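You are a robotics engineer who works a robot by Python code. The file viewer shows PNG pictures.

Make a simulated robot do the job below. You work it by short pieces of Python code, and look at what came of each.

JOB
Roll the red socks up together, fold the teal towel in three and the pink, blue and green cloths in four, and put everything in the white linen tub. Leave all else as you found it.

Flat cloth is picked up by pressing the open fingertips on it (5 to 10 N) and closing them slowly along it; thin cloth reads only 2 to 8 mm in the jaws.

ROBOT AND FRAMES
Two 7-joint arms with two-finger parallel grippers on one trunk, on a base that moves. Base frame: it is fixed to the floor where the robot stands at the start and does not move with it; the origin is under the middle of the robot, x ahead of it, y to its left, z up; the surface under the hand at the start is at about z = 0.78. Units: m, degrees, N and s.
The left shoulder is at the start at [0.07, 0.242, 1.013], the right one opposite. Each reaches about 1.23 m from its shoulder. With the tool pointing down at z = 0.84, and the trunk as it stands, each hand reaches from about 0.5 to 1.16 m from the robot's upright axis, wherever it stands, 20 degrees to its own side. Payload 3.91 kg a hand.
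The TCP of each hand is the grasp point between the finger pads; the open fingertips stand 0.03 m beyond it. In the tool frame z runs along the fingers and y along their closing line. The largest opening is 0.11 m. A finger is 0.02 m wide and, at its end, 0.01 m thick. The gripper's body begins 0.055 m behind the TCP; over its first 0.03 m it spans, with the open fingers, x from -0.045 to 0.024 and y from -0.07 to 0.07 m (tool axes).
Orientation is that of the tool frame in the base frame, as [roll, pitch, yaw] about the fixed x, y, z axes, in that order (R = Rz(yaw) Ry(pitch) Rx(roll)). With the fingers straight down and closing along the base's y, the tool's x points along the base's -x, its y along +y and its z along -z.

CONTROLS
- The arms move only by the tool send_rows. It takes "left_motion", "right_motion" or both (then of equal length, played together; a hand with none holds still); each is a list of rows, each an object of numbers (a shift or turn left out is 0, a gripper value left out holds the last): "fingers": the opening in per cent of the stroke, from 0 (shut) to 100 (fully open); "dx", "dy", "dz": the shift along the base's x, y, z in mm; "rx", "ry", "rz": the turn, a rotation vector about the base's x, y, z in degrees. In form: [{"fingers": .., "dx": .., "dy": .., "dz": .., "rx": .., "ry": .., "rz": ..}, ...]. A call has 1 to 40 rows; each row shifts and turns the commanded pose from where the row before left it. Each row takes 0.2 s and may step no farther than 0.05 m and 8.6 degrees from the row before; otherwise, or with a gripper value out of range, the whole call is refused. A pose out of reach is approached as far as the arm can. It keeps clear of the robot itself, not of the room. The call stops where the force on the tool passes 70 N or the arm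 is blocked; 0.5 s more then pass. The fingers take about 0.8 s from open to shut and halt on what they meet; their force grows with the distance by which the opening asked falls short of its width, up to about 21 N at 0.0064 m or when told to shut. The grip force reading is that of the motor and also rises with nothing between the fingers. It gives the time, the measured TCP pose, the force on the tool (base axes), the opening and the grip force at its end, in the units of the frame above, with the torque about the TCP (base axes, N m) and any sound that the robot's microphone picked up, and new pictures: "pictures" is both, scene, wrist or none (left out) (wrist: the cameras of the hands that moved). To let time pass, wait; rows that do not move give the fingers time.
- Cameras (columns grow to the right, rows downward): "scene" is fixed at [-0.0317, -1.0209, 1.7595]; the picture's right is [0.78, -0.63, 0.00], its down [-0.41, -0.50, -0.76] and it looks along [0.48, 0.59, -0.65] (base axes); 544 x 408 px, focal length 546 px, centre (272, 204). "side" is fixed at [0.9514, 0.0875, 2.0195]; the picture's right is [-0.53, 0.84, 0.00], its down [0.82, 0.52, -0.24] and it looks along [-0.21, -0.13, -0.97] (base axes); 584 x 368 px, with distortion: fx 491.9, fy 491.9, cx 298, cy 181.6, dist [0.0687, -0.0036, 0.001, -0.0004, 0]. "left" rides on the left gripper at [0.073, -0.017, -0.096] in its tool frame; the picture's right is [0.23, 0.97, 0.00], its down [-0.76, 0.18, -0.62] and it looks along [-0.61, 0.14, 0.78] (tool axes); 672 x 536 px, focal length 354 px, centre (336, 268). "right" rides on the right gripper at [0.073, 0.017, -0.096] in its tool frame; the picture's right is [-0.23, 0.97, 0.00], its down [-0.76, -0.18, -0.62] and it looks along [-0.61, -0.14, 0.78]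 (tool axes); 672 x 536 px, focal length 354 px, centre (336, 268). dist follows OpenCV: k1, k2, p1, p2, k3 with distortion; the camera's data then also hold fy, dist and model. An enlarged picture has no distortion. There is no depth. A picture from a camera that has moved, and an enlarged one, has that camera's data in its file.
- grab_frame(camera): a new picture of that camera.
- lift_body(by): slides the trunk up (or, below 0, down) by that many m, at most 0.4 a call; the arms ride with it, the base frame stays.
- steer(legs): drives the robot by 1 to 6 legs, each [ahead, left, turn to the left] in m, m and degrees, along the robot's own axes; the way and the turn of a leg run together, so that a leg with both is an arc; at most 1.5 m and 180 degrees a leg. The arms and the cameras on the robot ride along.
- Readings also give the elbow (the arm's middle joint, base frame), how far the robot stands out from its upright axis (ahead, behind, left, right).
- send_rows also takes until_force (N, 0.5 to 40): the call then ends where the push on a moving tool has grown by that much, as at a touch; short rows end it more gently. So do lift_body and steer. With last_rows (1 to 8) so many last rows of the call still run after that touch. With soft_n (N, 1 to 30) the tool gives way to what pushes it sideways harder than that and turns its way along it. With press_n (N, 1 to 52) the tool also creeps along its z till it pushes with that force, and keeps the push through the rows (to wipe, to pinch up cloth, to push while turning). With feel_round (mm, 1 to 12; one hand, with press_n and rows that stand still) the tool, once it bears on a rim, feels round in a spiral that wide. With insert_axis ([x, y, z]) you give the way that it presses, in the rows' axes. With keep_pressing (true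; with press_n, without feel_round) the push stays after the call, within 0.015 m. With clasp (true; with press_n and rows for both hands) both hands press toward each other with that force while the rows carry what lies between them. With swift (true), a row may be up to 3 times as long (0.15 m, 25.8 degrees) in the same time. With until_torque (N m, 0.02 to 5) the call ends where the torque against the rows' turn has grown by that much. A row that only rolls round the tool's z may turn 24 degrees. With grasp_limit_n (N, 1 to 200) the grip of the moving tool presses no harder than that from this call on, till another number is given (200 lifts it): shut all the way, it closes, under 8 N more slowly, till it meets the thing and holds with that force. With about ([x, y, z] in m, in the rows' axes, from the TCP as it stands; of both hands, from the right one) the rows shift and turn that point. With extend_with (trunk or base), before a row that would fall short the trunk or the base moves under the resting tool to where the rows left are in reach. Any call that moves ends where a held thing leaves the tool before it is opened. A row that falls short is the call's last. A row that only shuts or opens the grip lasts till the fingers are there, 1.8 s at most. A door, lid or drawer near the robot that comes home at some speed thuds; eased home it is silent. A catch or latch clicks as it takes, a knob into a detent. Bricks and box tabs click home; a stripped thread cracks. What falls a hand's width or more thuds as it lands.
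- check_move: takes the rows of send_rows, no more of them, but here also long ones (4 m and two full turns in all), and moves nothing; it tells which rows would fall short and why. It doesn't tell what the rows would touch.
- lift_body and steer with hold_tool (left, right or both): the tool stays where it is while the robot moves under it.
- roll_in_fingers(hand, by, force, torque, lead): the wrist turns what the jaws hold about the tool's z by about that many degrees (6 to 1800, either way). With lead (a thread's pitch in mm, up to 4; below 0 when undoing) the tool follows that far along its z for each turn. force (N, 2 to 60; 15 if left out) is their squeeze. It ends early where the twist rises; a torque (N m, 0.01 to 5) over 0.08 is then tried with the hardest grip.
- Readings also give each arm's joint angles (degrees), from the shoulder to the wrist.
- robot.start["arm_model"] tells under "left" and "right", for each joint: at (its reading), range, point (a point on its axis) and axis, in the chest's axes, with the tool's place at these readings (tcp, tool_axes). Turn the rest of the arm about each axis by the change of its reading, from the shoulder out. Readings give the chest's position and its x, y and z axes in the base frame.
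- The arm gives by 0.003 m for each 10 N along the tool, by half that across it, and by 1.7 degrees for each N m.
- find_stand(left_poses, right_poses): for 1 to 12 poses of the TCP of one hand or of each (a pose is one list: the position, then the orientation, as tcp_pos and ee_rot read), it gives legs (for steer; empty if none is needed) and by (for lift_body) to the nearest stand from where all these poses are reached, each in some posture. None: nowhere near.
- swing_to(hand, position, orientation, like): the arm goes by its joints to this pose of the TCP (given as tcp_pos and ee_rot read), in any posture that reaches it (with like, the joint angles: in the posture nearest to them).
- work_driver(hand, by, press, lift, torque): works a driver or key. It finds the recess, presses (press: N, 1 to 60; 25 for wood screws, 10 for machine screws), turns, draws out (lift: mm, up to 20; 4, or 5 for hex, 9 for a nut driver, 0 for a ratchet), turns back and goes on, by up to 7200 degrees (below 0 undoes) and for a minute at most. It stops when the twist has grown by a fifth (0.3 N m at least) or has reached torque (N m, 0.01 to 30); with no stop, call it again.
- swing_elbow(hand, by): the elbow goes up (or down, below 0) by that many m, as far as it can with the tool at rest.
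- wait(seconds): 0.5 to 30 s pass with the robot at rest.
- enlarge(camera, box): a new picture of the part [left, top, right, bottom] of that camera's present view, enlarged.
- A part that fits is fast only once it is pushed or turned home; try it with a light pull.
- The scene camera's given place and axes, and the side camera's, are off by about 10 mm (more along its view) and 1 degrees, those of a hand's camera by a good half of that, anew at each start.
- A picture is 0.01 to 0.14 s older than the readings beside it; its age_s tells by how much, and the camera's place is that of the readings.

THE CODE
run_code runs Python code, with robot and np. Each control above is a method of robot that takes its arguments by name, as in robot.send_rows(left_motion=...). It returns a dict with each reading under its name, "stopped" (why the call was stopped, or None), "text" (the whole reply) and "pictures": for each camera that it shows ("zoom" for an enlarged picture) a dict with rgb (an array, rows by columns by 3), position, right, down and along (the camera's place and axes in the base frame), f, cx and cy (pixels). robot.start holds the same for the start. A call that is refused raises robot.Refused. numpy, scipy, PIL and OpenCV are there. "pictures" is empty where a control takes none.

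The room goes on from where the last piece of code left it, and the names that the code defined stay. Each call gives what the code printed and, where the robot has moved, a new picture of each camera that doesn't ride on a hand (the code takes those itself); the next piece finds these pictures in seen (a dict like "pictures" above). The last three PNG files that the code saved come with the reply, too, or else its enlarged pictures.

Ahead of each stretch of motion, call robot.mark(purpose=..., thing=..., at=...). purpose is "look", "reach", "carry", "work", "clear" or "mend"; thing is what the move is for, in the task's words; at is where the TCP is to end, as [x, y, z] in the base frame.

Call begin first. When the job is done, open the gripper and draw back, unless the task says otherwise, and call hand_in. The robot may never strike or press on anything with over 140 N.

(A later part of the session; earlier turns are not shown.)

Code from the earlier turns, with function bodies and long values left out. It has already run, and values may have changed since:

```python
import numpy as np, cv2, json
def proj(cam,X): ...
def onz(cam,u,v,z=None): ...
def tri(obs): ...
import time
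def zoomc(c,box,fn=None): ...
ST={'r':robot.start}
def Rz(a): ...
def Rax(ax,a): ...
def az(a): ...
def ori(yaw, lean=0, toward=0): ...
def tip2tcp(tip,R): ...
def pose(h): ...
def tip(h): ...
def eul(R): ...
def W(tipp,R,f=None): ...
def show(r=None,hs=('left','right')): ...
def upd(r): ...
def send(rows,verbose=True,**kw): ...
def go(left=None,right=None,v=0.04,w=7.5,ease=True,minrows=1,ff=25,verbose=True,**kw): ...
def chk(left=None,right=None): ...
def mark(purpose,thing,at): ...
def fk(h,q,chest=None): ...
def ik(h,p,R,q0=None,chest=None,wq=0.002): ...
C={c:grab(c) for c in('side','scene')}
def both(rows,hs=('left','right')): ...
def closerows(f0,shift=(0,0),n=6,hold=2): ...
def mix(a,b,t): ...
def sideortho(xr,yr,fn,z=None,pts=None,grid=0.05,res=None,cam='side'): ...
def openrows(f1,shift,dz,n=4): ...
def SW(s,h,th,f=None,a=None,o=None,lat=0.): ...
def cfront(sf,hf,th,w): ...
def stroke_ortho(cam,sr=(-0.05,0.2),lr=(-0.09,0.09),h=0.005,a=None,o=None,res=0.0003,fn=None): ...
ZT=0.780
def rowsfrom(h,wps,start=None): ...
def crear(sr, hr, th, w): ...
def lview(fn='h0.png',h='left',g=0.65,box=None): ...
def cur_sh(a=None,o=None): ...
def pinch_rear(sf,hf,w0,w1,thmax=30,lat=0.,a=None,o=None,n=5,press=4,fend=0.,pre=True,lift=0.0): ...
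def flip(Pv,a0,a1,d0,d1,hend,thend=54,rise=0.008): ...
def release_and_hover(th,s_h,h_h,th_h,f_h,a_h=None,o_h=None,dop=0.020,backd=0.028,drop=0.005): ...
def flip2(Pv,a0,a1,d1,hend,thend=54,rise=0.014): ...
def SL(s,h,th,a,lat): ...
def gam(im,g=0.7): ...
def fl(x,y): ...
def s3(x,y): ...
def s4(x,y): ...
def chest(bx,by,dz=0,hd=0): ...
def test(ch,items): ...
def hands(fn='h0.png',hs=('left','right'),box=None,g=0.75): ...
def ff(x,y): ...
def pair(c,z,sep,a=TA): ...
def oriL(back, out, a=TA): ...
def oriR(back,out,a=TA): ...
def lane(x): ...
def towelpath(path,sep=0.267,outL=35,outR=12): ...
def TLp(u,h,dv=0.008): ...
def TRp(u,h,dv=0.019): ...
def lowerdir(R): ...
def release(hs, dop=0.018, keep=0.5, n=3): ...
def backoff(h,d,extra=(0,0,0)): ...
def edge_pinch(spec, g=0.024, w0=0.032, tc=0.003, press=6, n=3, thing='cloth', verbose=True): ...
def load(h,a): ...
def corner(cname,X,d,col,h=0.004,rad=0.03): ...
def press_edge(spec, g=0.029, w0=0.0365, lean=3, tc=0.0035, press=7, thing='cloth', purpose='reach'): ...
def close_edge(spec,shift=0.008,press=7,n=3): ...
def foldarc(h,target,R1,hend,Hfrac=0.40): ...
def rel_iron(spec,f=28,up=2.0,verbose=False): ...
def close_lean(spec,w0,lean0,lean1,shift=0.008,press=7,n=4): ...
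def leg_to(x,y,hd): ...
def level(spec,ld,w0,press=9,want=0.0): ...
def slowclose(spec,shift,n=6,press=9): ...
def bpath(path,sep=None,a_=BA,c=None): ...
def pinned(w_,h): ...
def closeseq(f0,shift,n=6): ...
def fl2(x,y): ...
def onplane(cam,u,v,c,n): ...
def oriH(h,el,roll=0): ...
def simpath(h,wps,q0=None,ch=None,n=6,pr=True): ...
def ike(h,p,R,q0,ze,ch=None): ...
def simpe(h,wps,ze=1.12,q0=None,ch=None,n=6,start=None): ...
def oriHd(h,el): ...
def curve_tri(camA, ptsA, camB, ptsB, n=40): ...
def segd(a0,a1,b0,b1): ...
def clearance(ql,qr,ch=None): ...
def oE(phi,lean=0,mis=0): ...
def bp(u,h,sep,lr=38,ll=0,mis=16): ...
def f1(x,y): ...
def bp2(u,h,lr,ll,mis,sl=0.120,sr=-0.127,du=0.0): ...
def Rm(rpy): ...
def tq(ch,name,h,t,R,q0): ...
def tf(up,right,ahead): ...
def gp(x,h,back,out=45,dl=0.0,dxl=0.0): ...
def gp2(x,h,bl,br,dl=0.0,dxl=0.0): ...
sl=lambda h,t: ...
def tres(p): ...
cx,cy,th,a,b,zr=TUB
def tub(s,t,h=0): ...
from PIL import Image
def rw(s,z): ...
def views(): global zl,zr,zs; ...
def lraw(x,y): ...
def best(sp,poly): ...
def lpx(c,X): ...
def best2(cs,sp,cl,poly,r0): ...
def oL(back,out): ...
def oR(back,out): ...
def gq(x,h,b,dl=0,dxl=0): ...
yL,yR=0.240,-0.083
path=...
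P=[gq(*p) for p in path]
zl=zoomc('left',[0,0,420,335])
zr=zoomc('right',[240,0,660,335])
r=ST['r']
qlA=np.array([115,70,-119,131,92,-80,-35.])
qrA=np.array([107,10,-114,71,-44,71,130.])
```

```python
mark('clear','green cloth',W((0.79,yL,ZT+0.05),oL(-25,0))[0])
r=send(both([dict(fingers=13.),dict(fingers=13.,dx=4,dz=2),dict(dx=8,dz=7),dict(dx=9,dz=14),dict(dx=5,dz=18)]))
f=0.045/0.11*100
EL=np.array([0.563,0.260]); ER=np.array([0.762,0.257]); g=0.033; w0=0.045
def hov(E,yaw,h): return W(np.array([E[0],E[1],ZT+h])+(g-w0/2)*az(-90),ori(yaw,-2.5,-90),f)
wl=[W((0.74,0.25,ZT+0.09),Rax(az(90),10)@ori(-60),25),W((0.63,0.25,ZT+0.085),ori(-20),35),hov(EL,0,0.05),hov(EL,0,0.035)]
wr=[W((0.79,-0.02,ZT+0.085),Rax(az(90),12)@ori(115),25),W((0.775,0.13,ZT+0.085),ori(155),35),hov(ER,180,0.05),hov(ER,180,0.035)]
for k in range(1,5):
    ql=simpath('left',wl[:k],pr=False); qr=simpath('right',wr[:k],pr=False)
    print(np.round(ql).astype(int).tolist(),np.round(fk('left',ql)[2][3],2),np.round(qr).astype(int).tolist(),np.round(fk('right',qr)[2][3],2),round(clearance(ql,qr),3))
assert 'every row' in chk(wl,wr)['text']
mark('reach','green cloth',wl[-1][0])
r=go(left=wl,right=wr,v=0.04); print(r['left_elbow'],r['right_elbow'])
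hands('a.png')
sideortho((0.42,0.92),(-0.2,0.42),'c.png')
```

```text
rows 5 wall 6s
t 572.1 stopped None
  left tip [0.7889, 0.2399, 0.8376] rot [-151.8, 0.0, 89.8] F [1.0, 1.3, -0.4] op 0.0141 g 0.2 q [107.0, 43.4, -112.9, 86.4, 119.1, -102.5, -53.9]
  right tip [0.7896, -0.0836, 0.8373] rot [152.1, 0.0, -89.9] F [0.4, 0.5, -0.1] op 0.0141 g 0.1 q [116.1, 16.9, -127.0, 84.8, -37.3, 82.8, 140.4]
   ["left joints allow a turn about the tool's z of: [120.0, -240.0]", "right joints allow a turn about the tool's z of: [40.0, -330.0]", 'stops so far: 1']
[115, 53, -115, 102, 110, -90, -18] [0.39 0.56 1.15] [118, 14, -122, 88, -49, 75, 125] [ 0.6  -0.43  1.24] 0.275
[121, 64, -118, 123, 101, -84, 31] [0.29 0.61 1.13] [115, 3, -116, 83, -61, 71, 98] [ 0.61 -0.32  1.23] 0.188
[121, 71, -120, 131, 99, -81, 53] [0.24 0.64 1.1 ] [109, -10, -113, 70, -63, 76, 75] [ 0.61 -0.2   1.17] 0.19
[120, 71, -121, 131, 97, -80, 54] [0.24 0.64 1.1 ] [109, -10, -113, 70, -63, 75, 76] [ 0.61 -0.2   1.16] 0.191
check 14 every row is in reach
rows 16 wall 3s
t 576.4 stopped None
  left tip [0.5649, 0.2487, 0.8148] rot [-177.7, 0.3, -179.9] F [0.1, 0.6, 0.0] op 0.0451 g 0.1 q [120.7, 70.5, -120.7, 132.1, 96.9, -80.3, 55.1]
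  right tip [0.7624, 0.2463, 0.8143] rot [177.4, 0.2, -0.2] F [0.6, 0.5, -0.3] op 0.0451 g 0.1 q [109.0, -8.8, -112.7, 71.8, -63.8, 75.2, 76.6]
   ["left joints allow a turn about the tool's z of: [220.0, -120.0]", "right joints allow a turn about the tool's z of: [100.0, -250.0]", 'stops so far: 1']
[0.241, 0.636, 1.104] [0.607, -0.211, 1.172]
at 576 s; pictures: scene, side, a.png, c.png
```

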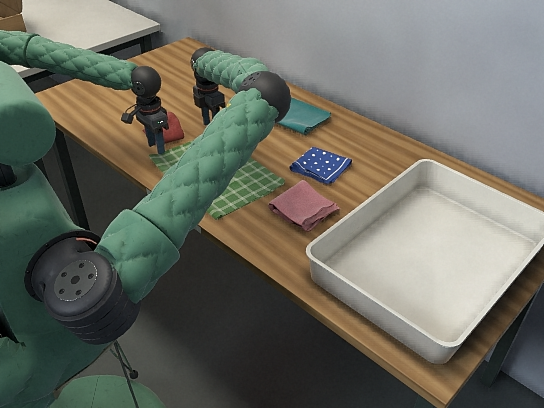

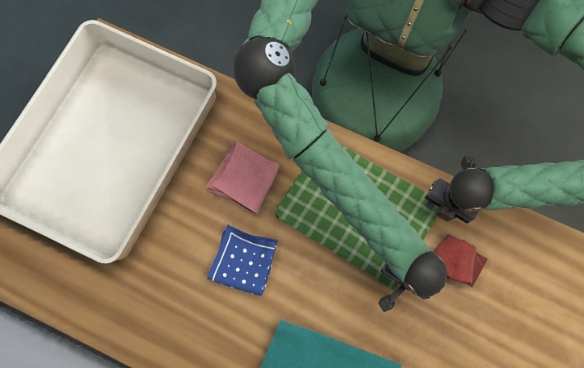

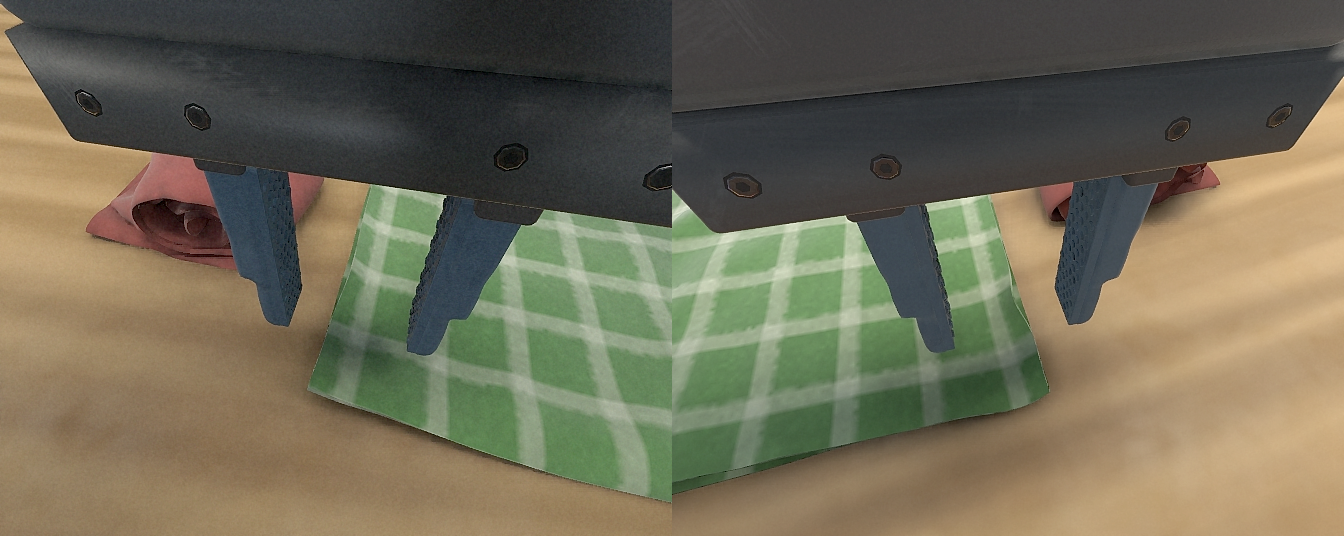

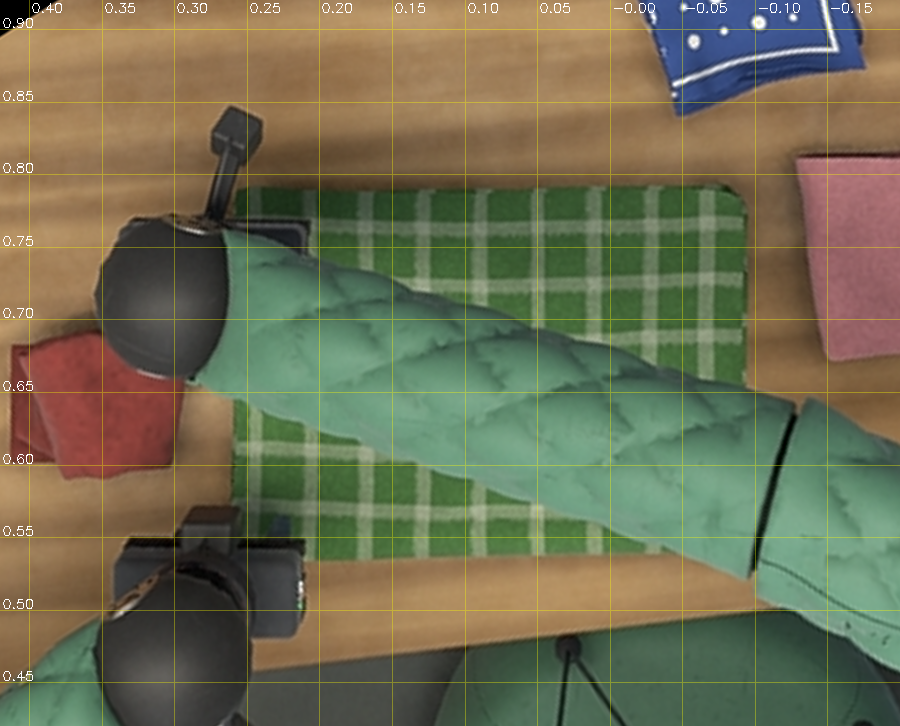

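```python
def hp(h,x,y,z=0.004,off=0): return np.round(onz(C[h],672-(x-off),536-y,ZT+z),4)
for p in ((308,388),(322,345),(336,300),(352,250)): print('L',hp('left',*p))
for p in ((1049,390),(1036,342),(1018,295),(1006,250),(1010,411),(930,428)): print('R',hp('right',*p,off=672))
zl=zoomc('left',[220,110,420,270]); zr=zoomc('right',[250,90,450,250])
Image.fromarray(np.hstack([gam(zl['rgb'][::-1,::-1],0.7),gam(zr['rgb'][::-1,::-1],0.7)])).save('b.png')
```

```text
L [0.544 0.261 0.784]
L [0.5652 0.2602 0.784 ]
L [0.5915 0.2595 0.784 ]
L [0.6275 0.2583 0.784 ]
R [0.7877 0.2576 0.784 ]
R [0.7642 0.2584 0.784 ]
R [0.7358 0.2566 0.784 ]
R [0.7036 0.2576 0.784 ]
R [0.7922 0.2388 0.784 ]
R [0.7908 0.2045 0.784 ]
at 576 s; pictures: b.png
```

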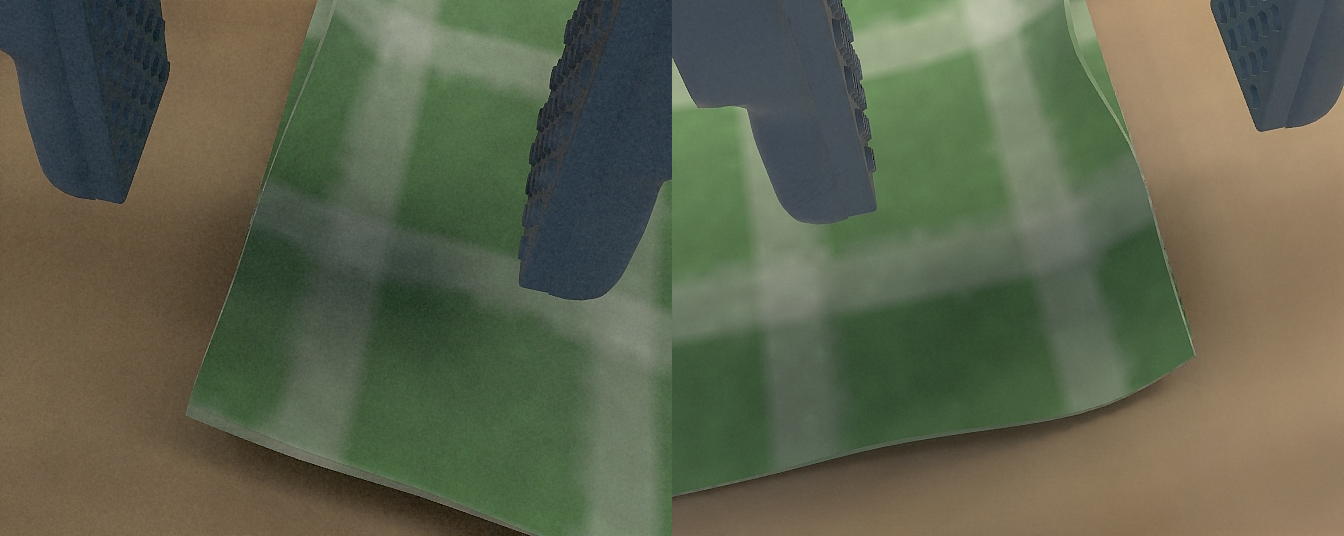

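```python
spec={'left':((0.566,0.260),-90,0,0),'right':((0.762,0.258),-90,180,0)}
ld=press_edge(spec,g=0.033,w0=0.045,lean=2.3,tc=0.0035,press=8,thing='green cloth')
zl=zoomc('left',[200,130,470,345]); zr=zoomc('right',[200,130,470,345])
Image.fromarray(np.hstack([gam(zl['rgb'][::-1,::-1],0.7),gam(zr['rgb'][::-1,::-1],0.7)])).save('b.png')
```

```text
loads {'left': -0.0021, 'right': 0.0128} {'left': (np.float64(0.7815), [-1.6, -0.2, 6.4]), 'right': (np.float64(0.781), [-0.3, -0.1, 9.1])}
at 579 s; pictures: scene, side, b.png
```

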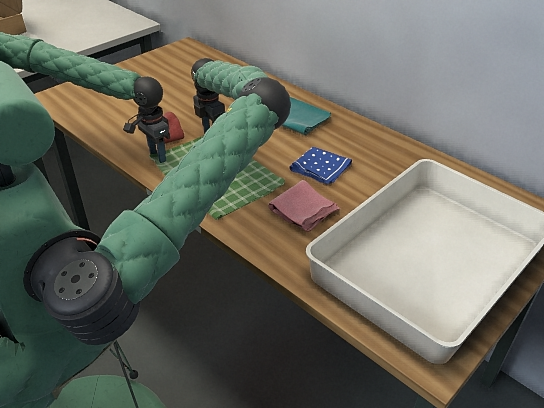

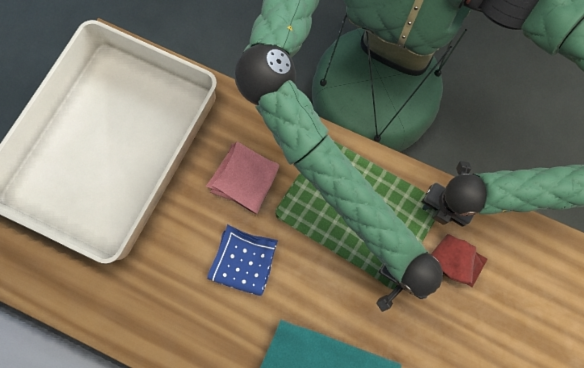

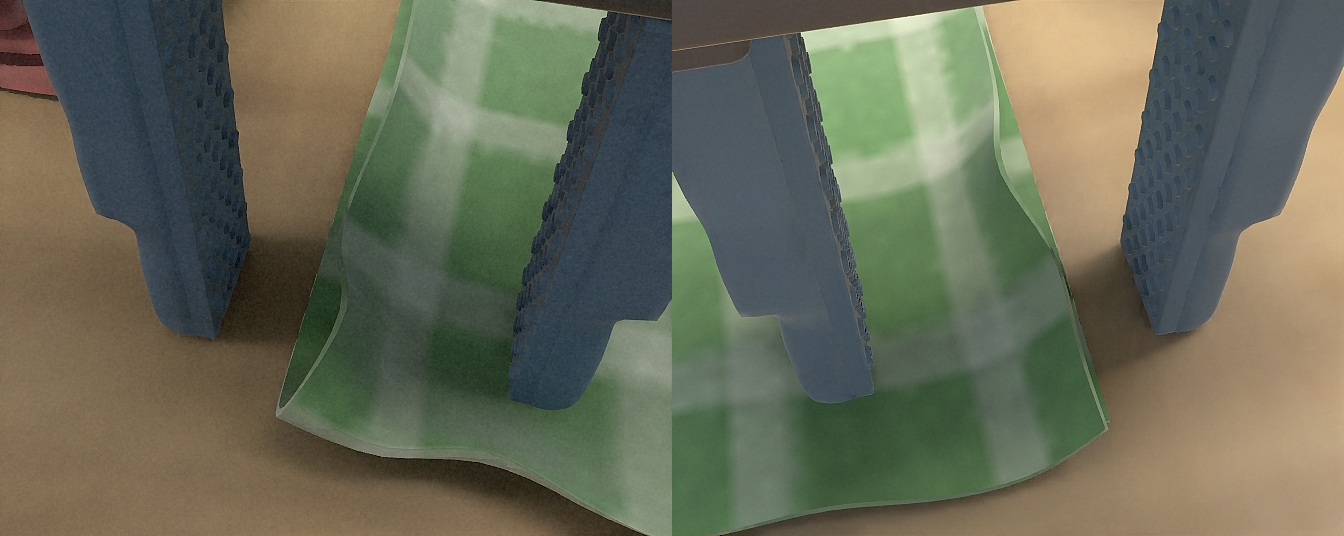

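```python
mark('work','green cloth',pose('left')[0]+0.016*az(-90))
r=slowclose(spec,0.016,n=6,press=8.5)
r=send(both([dict(fingers=0.,dz=3),dict(fingers=0.,dz=3),dict(fingers=0.)]))
zl=zoomc('left',[200,130,470,345]); zr=zoomc('right',[200,130,470,345])
Image.fromarray(np.hstack([gam(zl['rgb'][::-1,::-1],0.7),gam(zr['rgb'][::-1,::-1],0.7)])).save('b.png')
```

```text
rows 10 wall 11s
t 581.8 stopped None
  left tip [0.5665, 0.2339, 0.7821] rot [-177.7, 0.1, -180.0] F [2.5, 1.3, 6.6] op 0.0037 g 21.2 q [117.3, 68.5, -121.7, 132.2, 93.8, -77.0, 57.1]
  right tip [0.7622, 0.2312, 0.7816] rot [177.6, -0.3, 0.2] F [0.2, 1.6, 9.5] op 0.003 g 21.2 q [107.5, -7.7, -114.3, 74.1, -65.9, 72.5, 77.2]
   ["left joints allow a turn about the tool's z of: [220.0, -110.0]", "right joints allow a turn about the tool's z of: [100.0, -250.0]", 'stops so far: 1']
rows 3 wall 5s
t 583.3 stopped None
  left tip [0.5651, 0.2338, 0.7848] rot [-177.7, 0.0, -180.0] F [1.2, 0.7, 0.1] op 0.0037 g 20.7 q [117.5, 68.7, -121.4, 132.5, 94.2, -77.5, 57.2]
  right tip [0.762, 0.2314, 0.7845] rot [177.6, -0.2, 0.3] F [-0.3, 0.7, 0.4] op 0.0026 g 20.6 q [107.8, -7.6, -114.1, 74.3, -65.8, 72.7, 77.3]
   ["left joints allow a turn about the tool's z of: [220.0, -110.0]", "right joints allow a turn about the tool's z of: [110.0, -250.0]", 'stops so far: 1']
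at 584 s; pictures: scene, side, b.png
```

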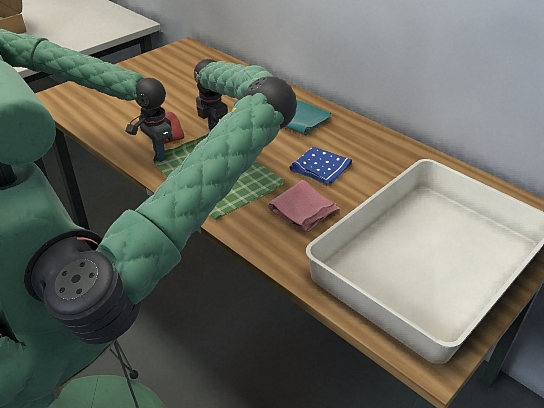

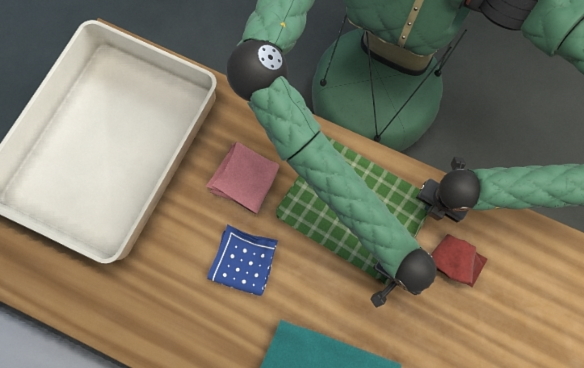

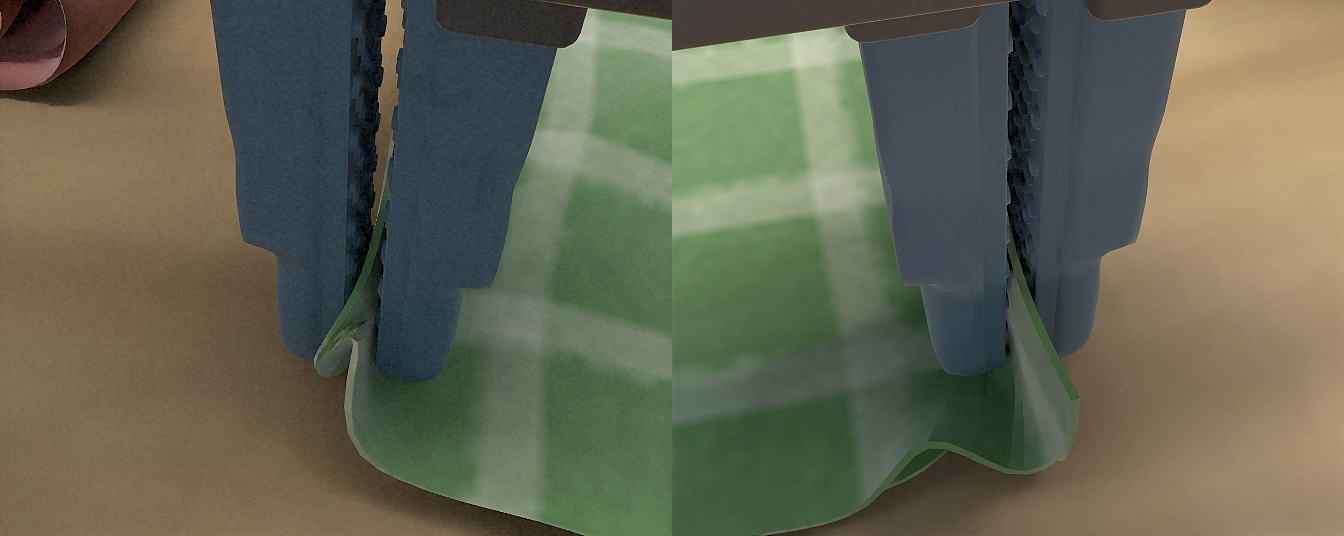

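```python
mark('carry','green cloth',pose('left')[0]+[0,-0.02,0.07])
r=send(both([dict(dz=10,dy=-2),dict(dz=20,dy=-5),dict(dz=25,dy=-8),dict(dz=15,dy=-5)]))
zl=zoomc('left',[130,30,530,350]); zr=zoomc('right',[130,30,530,350])
Image.fromarray(np.hstack([gam(zl['rgb'][::-1,::-1],0.7),gam(zr['rgb'][::-1,::-1],0.7)])).save('b.png')
zs=zoomc('scene',[130,95,270,200]); Image.fromarray(gam(zs['rgb'],0.7)).resize((1088,816)).save('c.png')
```

```text
rows 4 wall 5s
t 584.8 stopped None
  left tip [0.5652, 0.2139, 0.8548] rot [-177.6, -0.1, -179.9] F [0.2, 0.6, 0.3] op 0.0033 g 21.1 q [122.7, 66.7, -117.8, 132.4, 101.7, -81.7, 58.5]
  right tip [0.7617, 0.2112, 0.8542] rot [177.5, -0.3, 0.3] F [0.5, 0.7, -0.5] op 0.0026 g 20.8 q [112.0, -4.6, -111.3, 76.5, -63.6, 76.3, 76.6]
   ["left joints allow a turn about the tool's z of: [230.0, -110.0]", "right joints allow a turn about the tool's z of: [110.0, -250.0]", 'stops so far: 1']
at 585 s; pictures: scene, side, b.png, c.png
```

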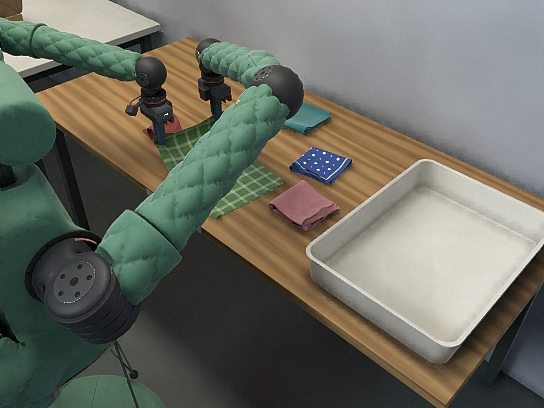

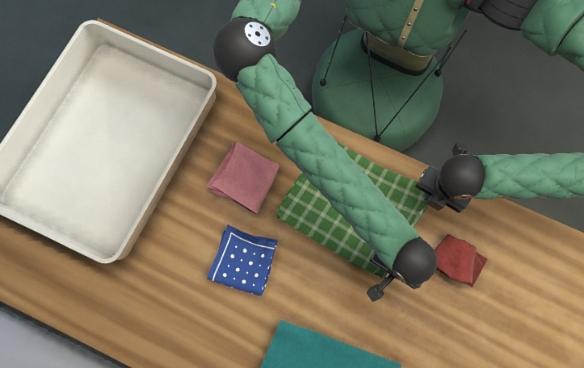

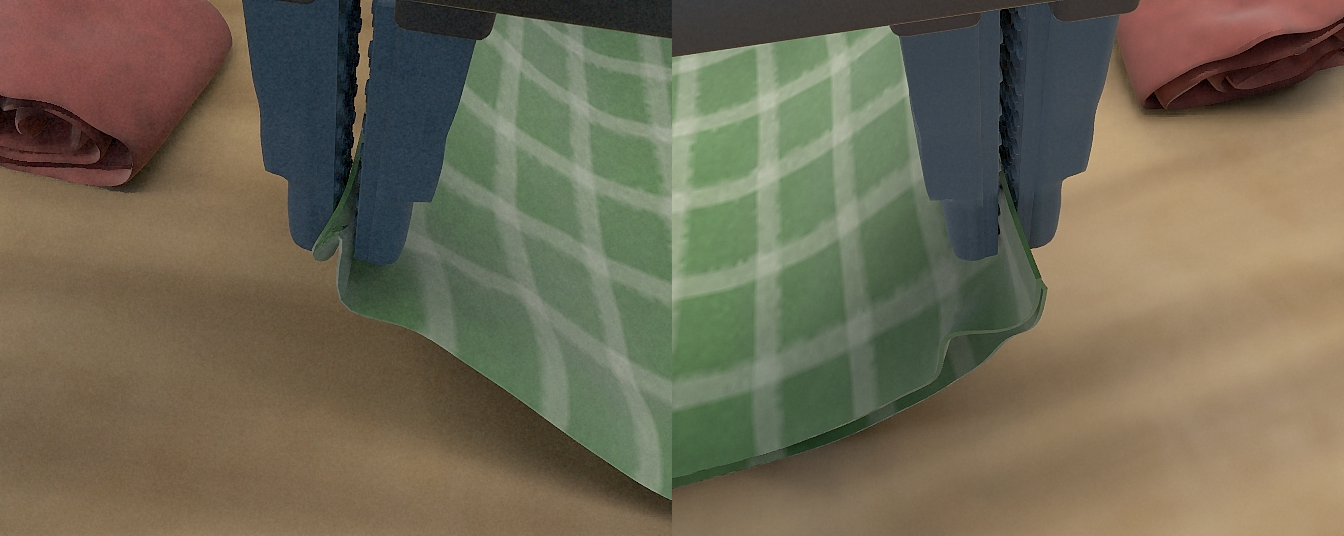

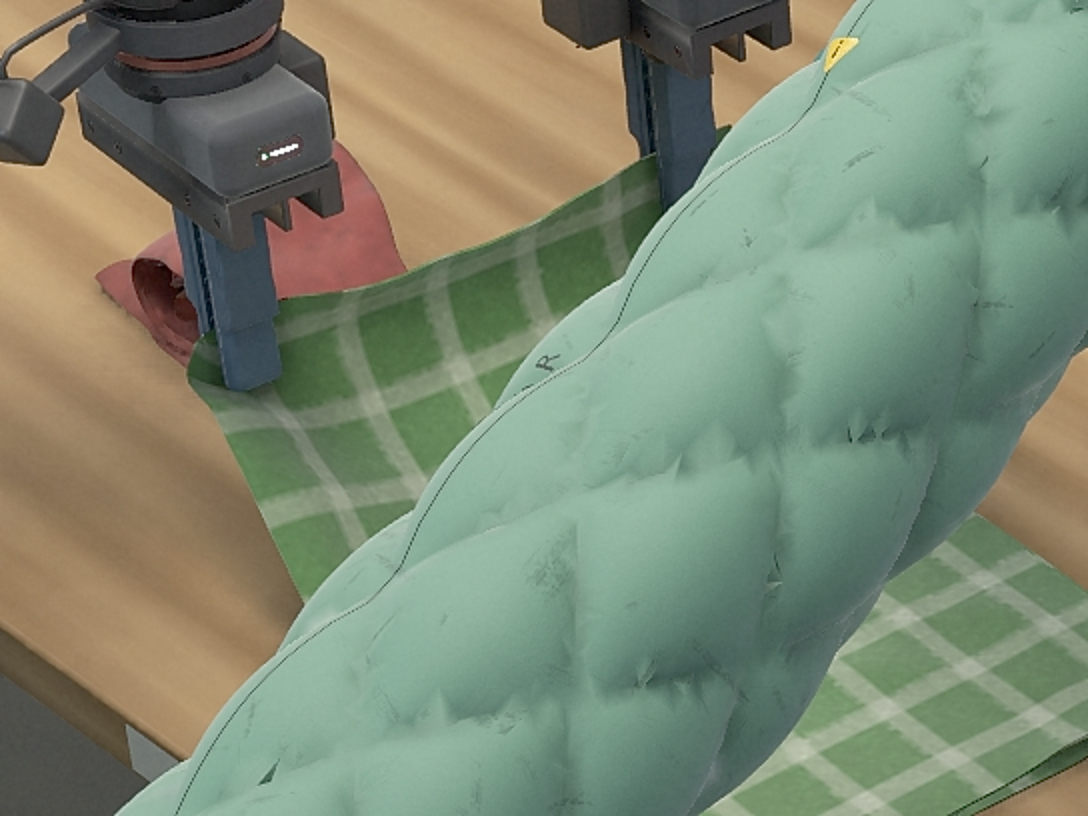

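```python
B1=(0.18,-0.30,-5.0); bx,by,bh=ST['r']['robot x, y, heading']
sep=0.197
def pair(M,rot,back=0,dl=0):
    # rot: azimuth of the line from the left to the right hand
    u=az(rot); Rb=Rax(az(rot+180),-back)
    return W(np.array(M)-u*sep/2+[0,0,dl],Rb@ori(rot),0),W(np.array(M)+u*sep/2,Rb@ori(rot+180),0)
tc=-0.028
Mt=tub(0.04,tc,0.45); Mp=np.array([bx,by,0])+Rz(bh-B1[2])@(Mt-[B1[0],B1[1],0]); rotp=th-90+bh-B1[2]; print(Mp,rotp)
P=[pair((0.663,0.125,ZT+0.17),0),pair((0.665,0.02,ZT+0.28),0),pair((0.672,-0.055,ZT+0.36),-6),pair((0.712,-0.17,ZT+0.43),-40,3),pair(Mp,rotp,8)]
print(np.round(P[-1][0][1][:,2],2))
wl=[p[0] for p in P]; wr=[p[1] for p in P]
for k in range(1,6):
    ql=simpath('left',wl[:k],pr=False); qr=simpath('right',wr[:k],pr=False)
    print(np.round(ql).astype(int).tolist(),np.round(fk('left',ql)[2][3],2),np.round(qr).astype(int).tolist(),np.round(fk('right',qr)[2][3],2),round(clearance(ql,qr),3))
ch=chest(B1[0],B1[1],0,B1[2])
for s,h,b in ((0.04,0.34,8),(0.135,0.29,10),(0.237,0.163,12),(0.16,0.09,20),(0.095,0.021,27)):
    a,c=pair(tub(s,tc,h),th-90,b); ql,e1=ik('left',a[0],a[1],ql,ch); qr,e2=ik('right',c[0],c[1],qr,ch)
    print(s,h,'%.2f %.2f'%(e1,e2),np.round(ql).astype(int).tolist(),np.round(fk('left',ql,ch)[2][3],2),np.round(qr).astype(int).tolist(),np.round(fk('right',qr,ch)[2][3],2),round(clearance(ql,qr,ch),3))
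print(chk(wl,wr)['text'][:200])
```

```text
[ 0.77693097 -0.28143036  1.23      ] -75.00949512874847
[ 0.13  0.04 -0.99]
[127, 55, -112, 130, 112, -84, 66] [0.33 0.57 1.21] [117, 5, -109, 84, -61, 79, 74] [ 0.6  -0.34  1.25] 0.186
[132, 42, -105, 123, 123, -87, 72] [0.38 0.48 1.29] [124, 16, -106, 88, -58, 86, 70] [ 0.56 -0.44  1.3 ] 0.181
[134, 34, -100, 114, 129, -90, 67] [0.4  0.42 1.33] [128, 22, -106, 88, -55, 92, 71] [ 0.53 -0.5   1.32] 0.182
[130, 25, -93, 99, 126, -99, 32] [0.46 0.34 1.34] [136, 35, -112, 89, -53, 95, 92] [ 0.46 -0.61  1.34] 0.197
[125, 13, -90, 81, 115, -102, -9] [0.51 0.24 1.32] [143, 44, -120, 89, -58, 94, 117] [ 0.39 -0.69  1.33] 0.197
0.04 0.34 0.00 0.00 [120, 16, -93, 90, 111, -95, -4] [0.74 0.01 1.28] [139, 47, -123, 98, -62, 86, 120] [ 0.47 -0.95  1.3 ] 0.197
0.135 0.29 0.00 0.00 [116, 15, -97, 82, 105, -91, -12] [ 0.76 -0.    1.24] [131, 41, -123, 88, -64, 80, 117] [ 0.53 -0.91  1.28] 0.197
0.237 0.163 0.00 0.00 [108, 13, -102, 74, 97, -84, -19] [ 0.79 -0.02  1.17] [120, 35, -124, 78, -68, 70, 114] [ 0.61 -0.86  1.22] 0.197
0.16 0.09 0.00 0.00 [107, 16, -105, 92, 86, -78, -2] [0.79 0.   1.16] [121, 44, -128, 98, -82, 57, 127] [ 0.56 -0.93  1.21] 0.197
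0.095 0.021 0.00 0.00 [105, 15, -109, 103, 74, -76, 12] [ 0.79 -0.    1.14] [120, 52, -130, 111, -100, 50, 140] [ 0.51 -0.98  1.17] 0.197
check 18 every row is in reach
every row is in reach
at 585 s; pictures: scene, side
```

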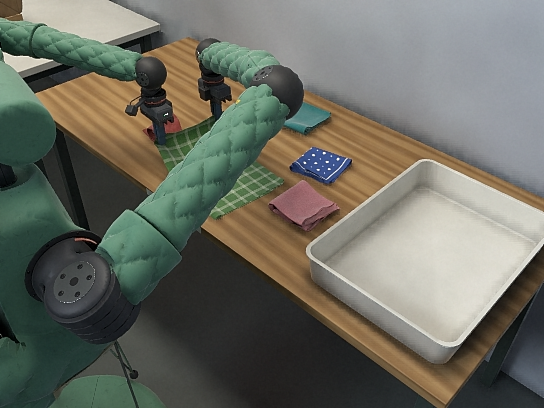

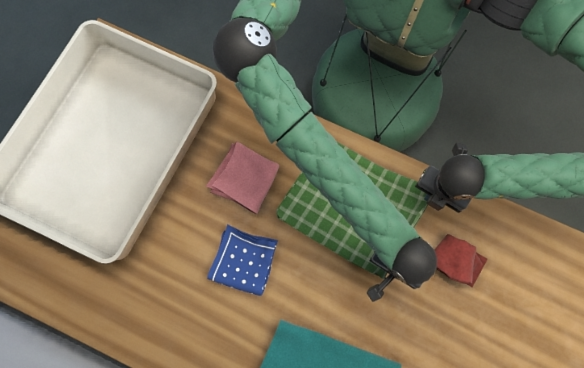

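```python
mark('carry','green cloth',pair(Mt,th-90,8)[0][0])
r=go(left=wl,right=wr,v=0.035); print(r['left_elbow'],r['right_elbow'])
assert not r['stopped']
hands('a.png')
r=upd(robot.steer(legs=[leg_to(*B1)])); show(r); print(r['robot x, y, heading'])
time.sleep(1.5)
hands('b.png')
```

```text
rows 23 wall 23s
t 590.7 stopped None
  left tip [0.7514, -0.1865, 1.2306] rot [172.2, 0.0, 105.2] F [0.1, -0.9, -0.3] op 0.0033 g 21.1 q [124.7, 14.0, -88.2, 82.5, 114.4, -102.5, -7.1]
  right tip [0.8031, -0.3765, 1.2301] rot [-171.8, 0.1, -75.0] F [0.1, 2.2, -0.7] op 0.0026 g 21.2 q [144.0, 44.1, -119.4, 90.4, -57.8, 93.8, 117.9]
   ["left joints allow a turn about the tool's z of: [160.0, -210.0]", "right joints allow a turn about the tool's z of: [60.0, -290.0]", 'stops so far: 1']
[0.512, 0.248, 1.319] [0.387, -0.695, 1.336]
t 594.4 stopped None
  left tip [0.8951, -0.4735, 1.2294] rot [171.9, -0.3, 96.4] F [-0.1, -1.2, -0.5] op 0.003 g 20.9 q [125.2, 13.9, -88.9, 82.5, 114.5, -102.0, -7.8]
  right tip [0.9193, -0.6689, 1.2286] rot [-171.9, 0.3, -83.3] F [0.5, 1.4, -0.8] op 0.0026 g 20.4 q [143.9, 44.1, -119.4, 90.3, -57.8, 93.8, 117.8]
[0.1843, -0.2983, -4.8]
at 595 s; pictures: scene, side, a.png, b.png
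```

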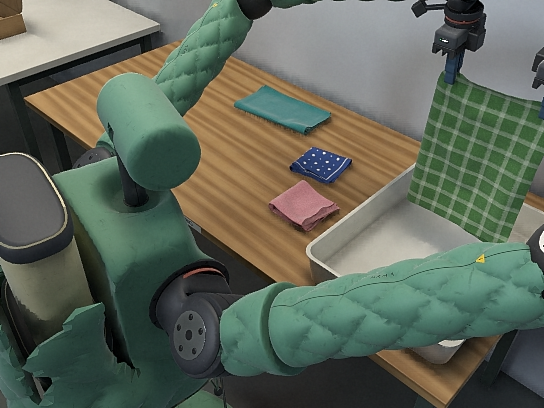

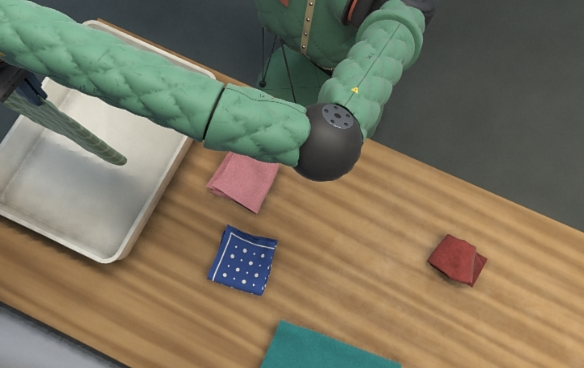

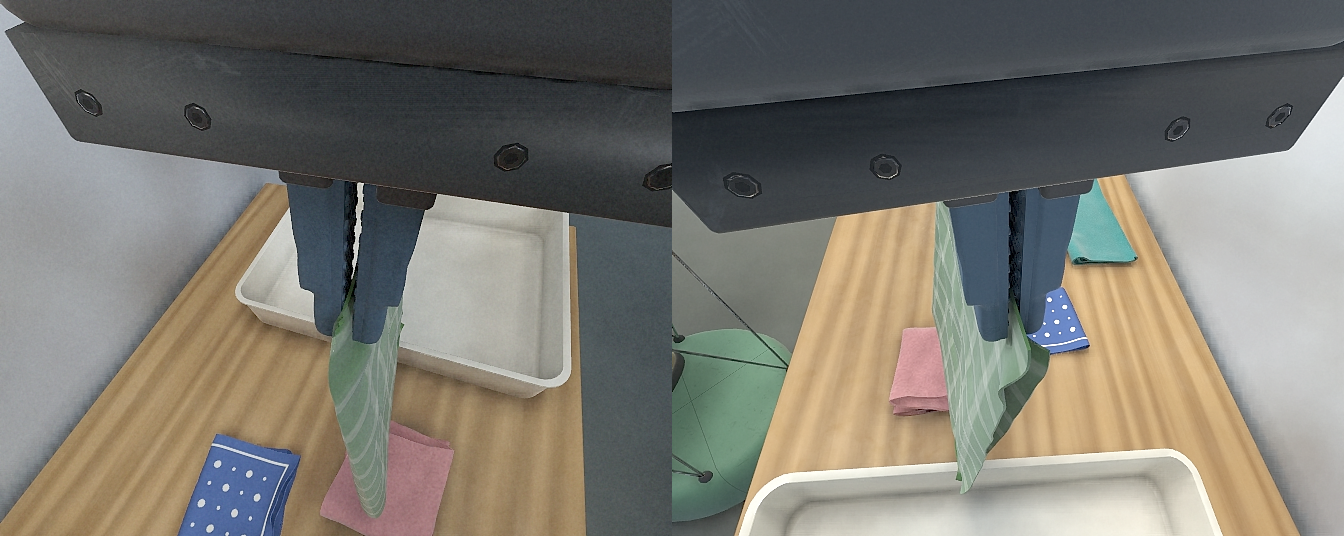

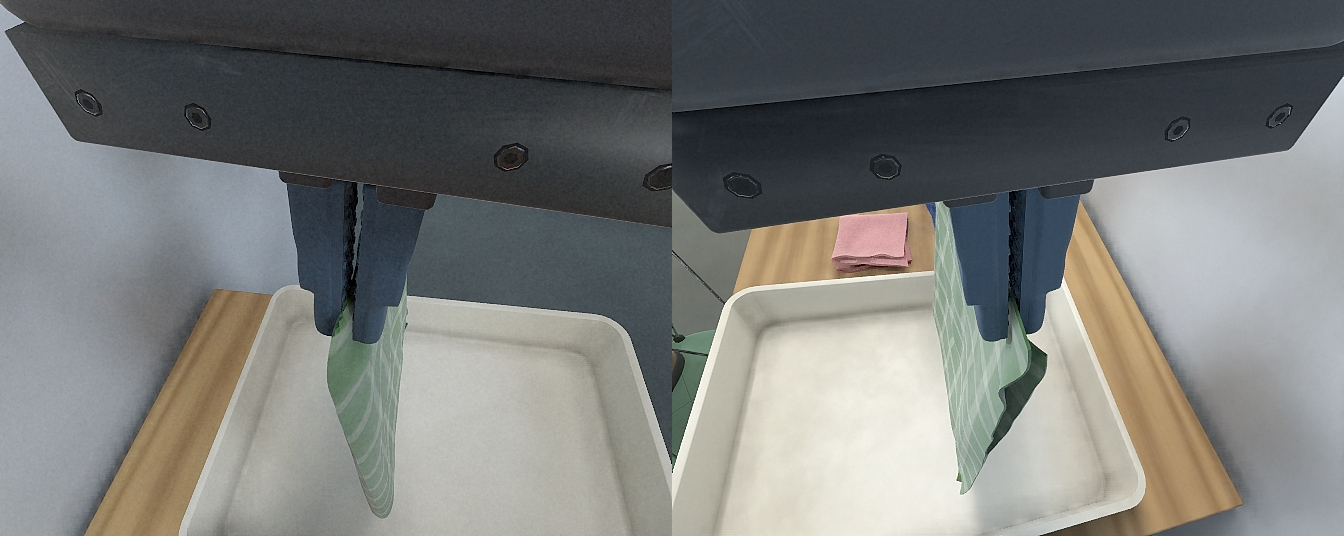

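```python
import cv2
hands('b.png')
def tubover(c,flip=False,g=0.75):
    im=gam(c['rgb'],g).copy()
    for (a,b,z,col) in ((0.260,0.190,0.091,(255,0,0)),(0.248,0.178,0.005,(0,0,255))):
        for s0,t0,s1,t1 in ((-a,-b,a,-b),(a,-b,a,b),(a,b,-a,b),(-a,b,-a,-b)):
            for k in np.linspace(0,1,30):
                u,dp=proj(c,tub(s0+(s1-s0)*k,t0+(t1-t0)*k,z))
                if dp>0 and abs(u[0])<2000 and abs(u[1])<2000: cv2.circle(im,(int(round(u[0])),int(round(u[1]))),1,col,-1)
    return im[::-1,::-1] if flip else im
Image.fromarray(np.hstack([tubover(C['left'],1),tubover(C['right'],1)])).save('a.png')
zs=zoomc('scene',[380,50,544,260]); Image.fromarray(gam(zs['rgb'],0.7)).resize((1088,816)).save('c.png')
zr=zoomc('right',[280,20,440,240]); Image.fromarray(gam(zr['rgb'][::-1,::-1],0.7)).resize((1008,804)).save('b.png')
```

```text
at 595 s; pictures: a.png, c.png, b.png
```

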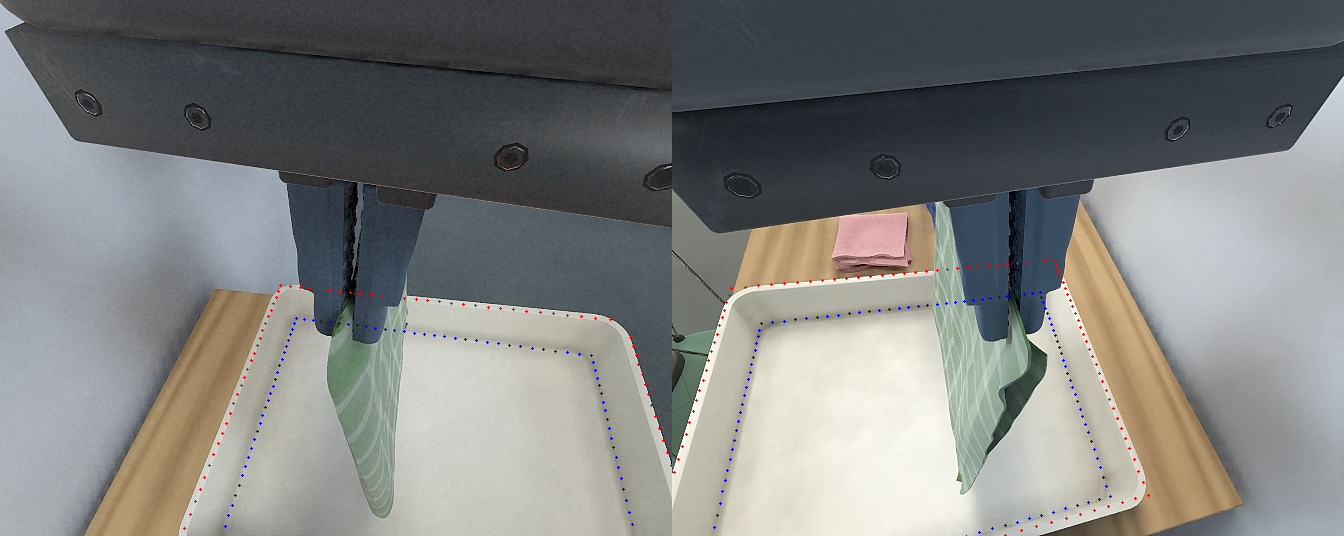

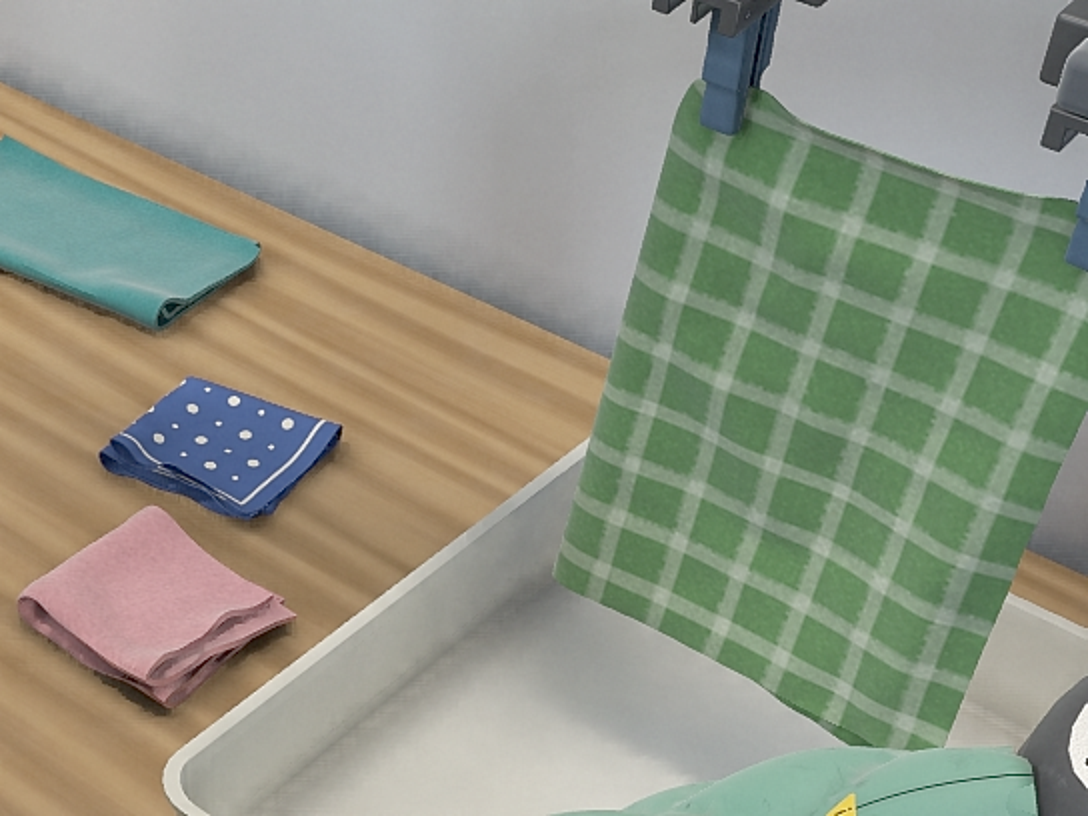

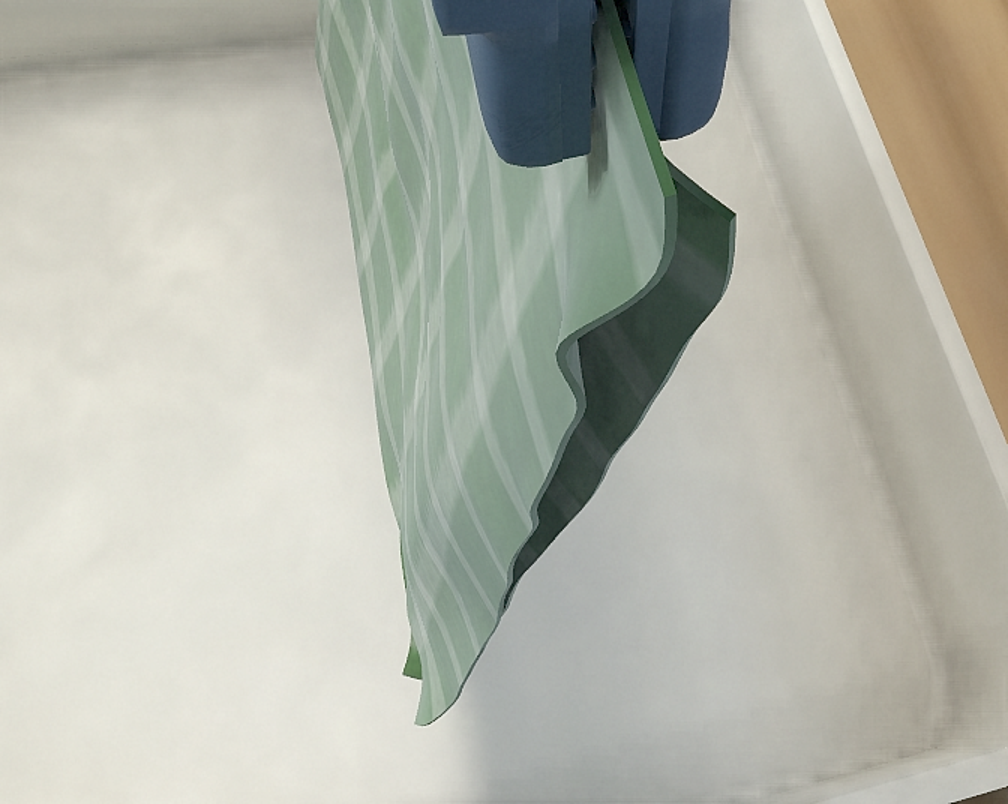

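```python
def st(X): v=np.array(X)-tub(0,0); return np.round([v@az(th),v@az(th+90),v[2]],4)
X,res=tri([(zs,553/2,577/2),(C['left'],672-381,536-517)]); print(st(X),res,st(tip('left')),st(tip('right')))
u=(672-415/1.5,536-723/1.5)
for L_ in (0.315,0.325): print(st(onz(zr,*u,tip('right')[2]-L_)))
```

```text
[0.0386 0.1092 0.1184] [array([1.8, 0.2]), array([-0.8, -2.4])] [0.045  0.069  0.4494] [ 0.0466 -0.1279  0.4486]
[ 0.0342 -0.146   0.1336]
[ 0.0347 -0.1447  0.1236]
at 595 s; pictures: none, as the robot has not moved
```

```python
tc=-0.034
def pt(s,h,b,dr=0.0):
    a,c=pair(tub(s,tc,h),th-90,b); return a,(c[0]+[0,0,dr],c[1],c[2])
path=[(0.038,0.385,8,0.004),(0.046,0.353,8,0.004),(0.072,0.340,9,0.004),(0.107,0.324,10,0.004),(0.137,0.30,10,0.004),(0.177,0.253,11,0.004),(0.226,0.188,12,0.003)]
P=[pt(*p) for p in path]
mark('work','green cloth',P[-1][0][0])
r=go(left=[p[0] for p in P],right=[p[1] for p in P],v=0.028); print(r['left_elbow'],r['right_elbow'])
hands('b.png')
def tubortho(cams,fn,z=0.008,res=0.0008):
    ims=[]
    for c in cams:
        ss=np.arange(0.28,-0.28,-res); tt=np.arange(0.21,-0.21,-res)
        T_,S_=np.meshgrid(tt,ss); X=tub(0,0,z)+S_[...,None]*az(th)+T_[...,None]*az(th+90)
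        v=X-np.array(c['position']); zc=v@np.array(c['along']); zc=np.where(zc>0.01,zc,1e-6)
        x=(v@np.array(c['right']))/zc; y=(v@np.array(c['down']))/zc
        im=cv2.remap(c['rgb'],(c['f']*x+c['cx']).astype(np.float32),(c['f']*y+c['cy']).astype(np.float32),cv2.INTER_LINEAR)
        im=gam(im,0.85).copy()
        for s_ in np.arange(-0.25,0.26,0.05):
            k=int((0.28-s_)/res); cv2.line(im,(0,k),(im.shape[1],k),(255,200,0),1); cv2.putText(im,'%.2f'%s_,(2,k-2),0,0.4,(255,0,0),1)
        for t_ in np.arange(-0.2,0.21,0.05):
            k=int((0.21-t_)/res); cv2.line(im,(k,0),(k,im.shape[0]),(255,200,0),1); cv2.putText(im,'%.2f'%t_,(k+2,12),0,0.4,(255,0,0),1)
        ims.append(im)
    Image.fromarray(np.hstack(ims)).save(fn)
tubortho([C['left'],C['right'],zoomc('scene',[300,130,544,320])],'a.png')
```

```text
rows 14 wall 15s
t 598.6 stopped None
  left tip [1.0742, -0.4555, 0.9686] rot [167.8, 0.1, 96.6] F [-0.2, -1.7, 0.0] op 0.003 g 21.3 q [109.6, 14.1, -99.9, 77.9, 97.4, -85.4, -15.9]
  right tip [1.0969, -0.6511, 0.9712] rot [-167.9, 0.1, -83.2] F [0.3, 2.6, -0.6] op 0.0026 g 20.4 q [123.0, 37.4, -122.9, 82.7, -68.6, 71.5, 115.7]
   ["left joints allow a turn about the tool's z of: [150.0, -190.0]", "right joints allow a turn about the tool's z of: [60.0, -290.0]", 'stops so far: 1']
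[0.786, -0.011, 1.187] [0.595, -0.883, 1.242]
at 599 s; pictures: scene, side, b.png, a.png
```

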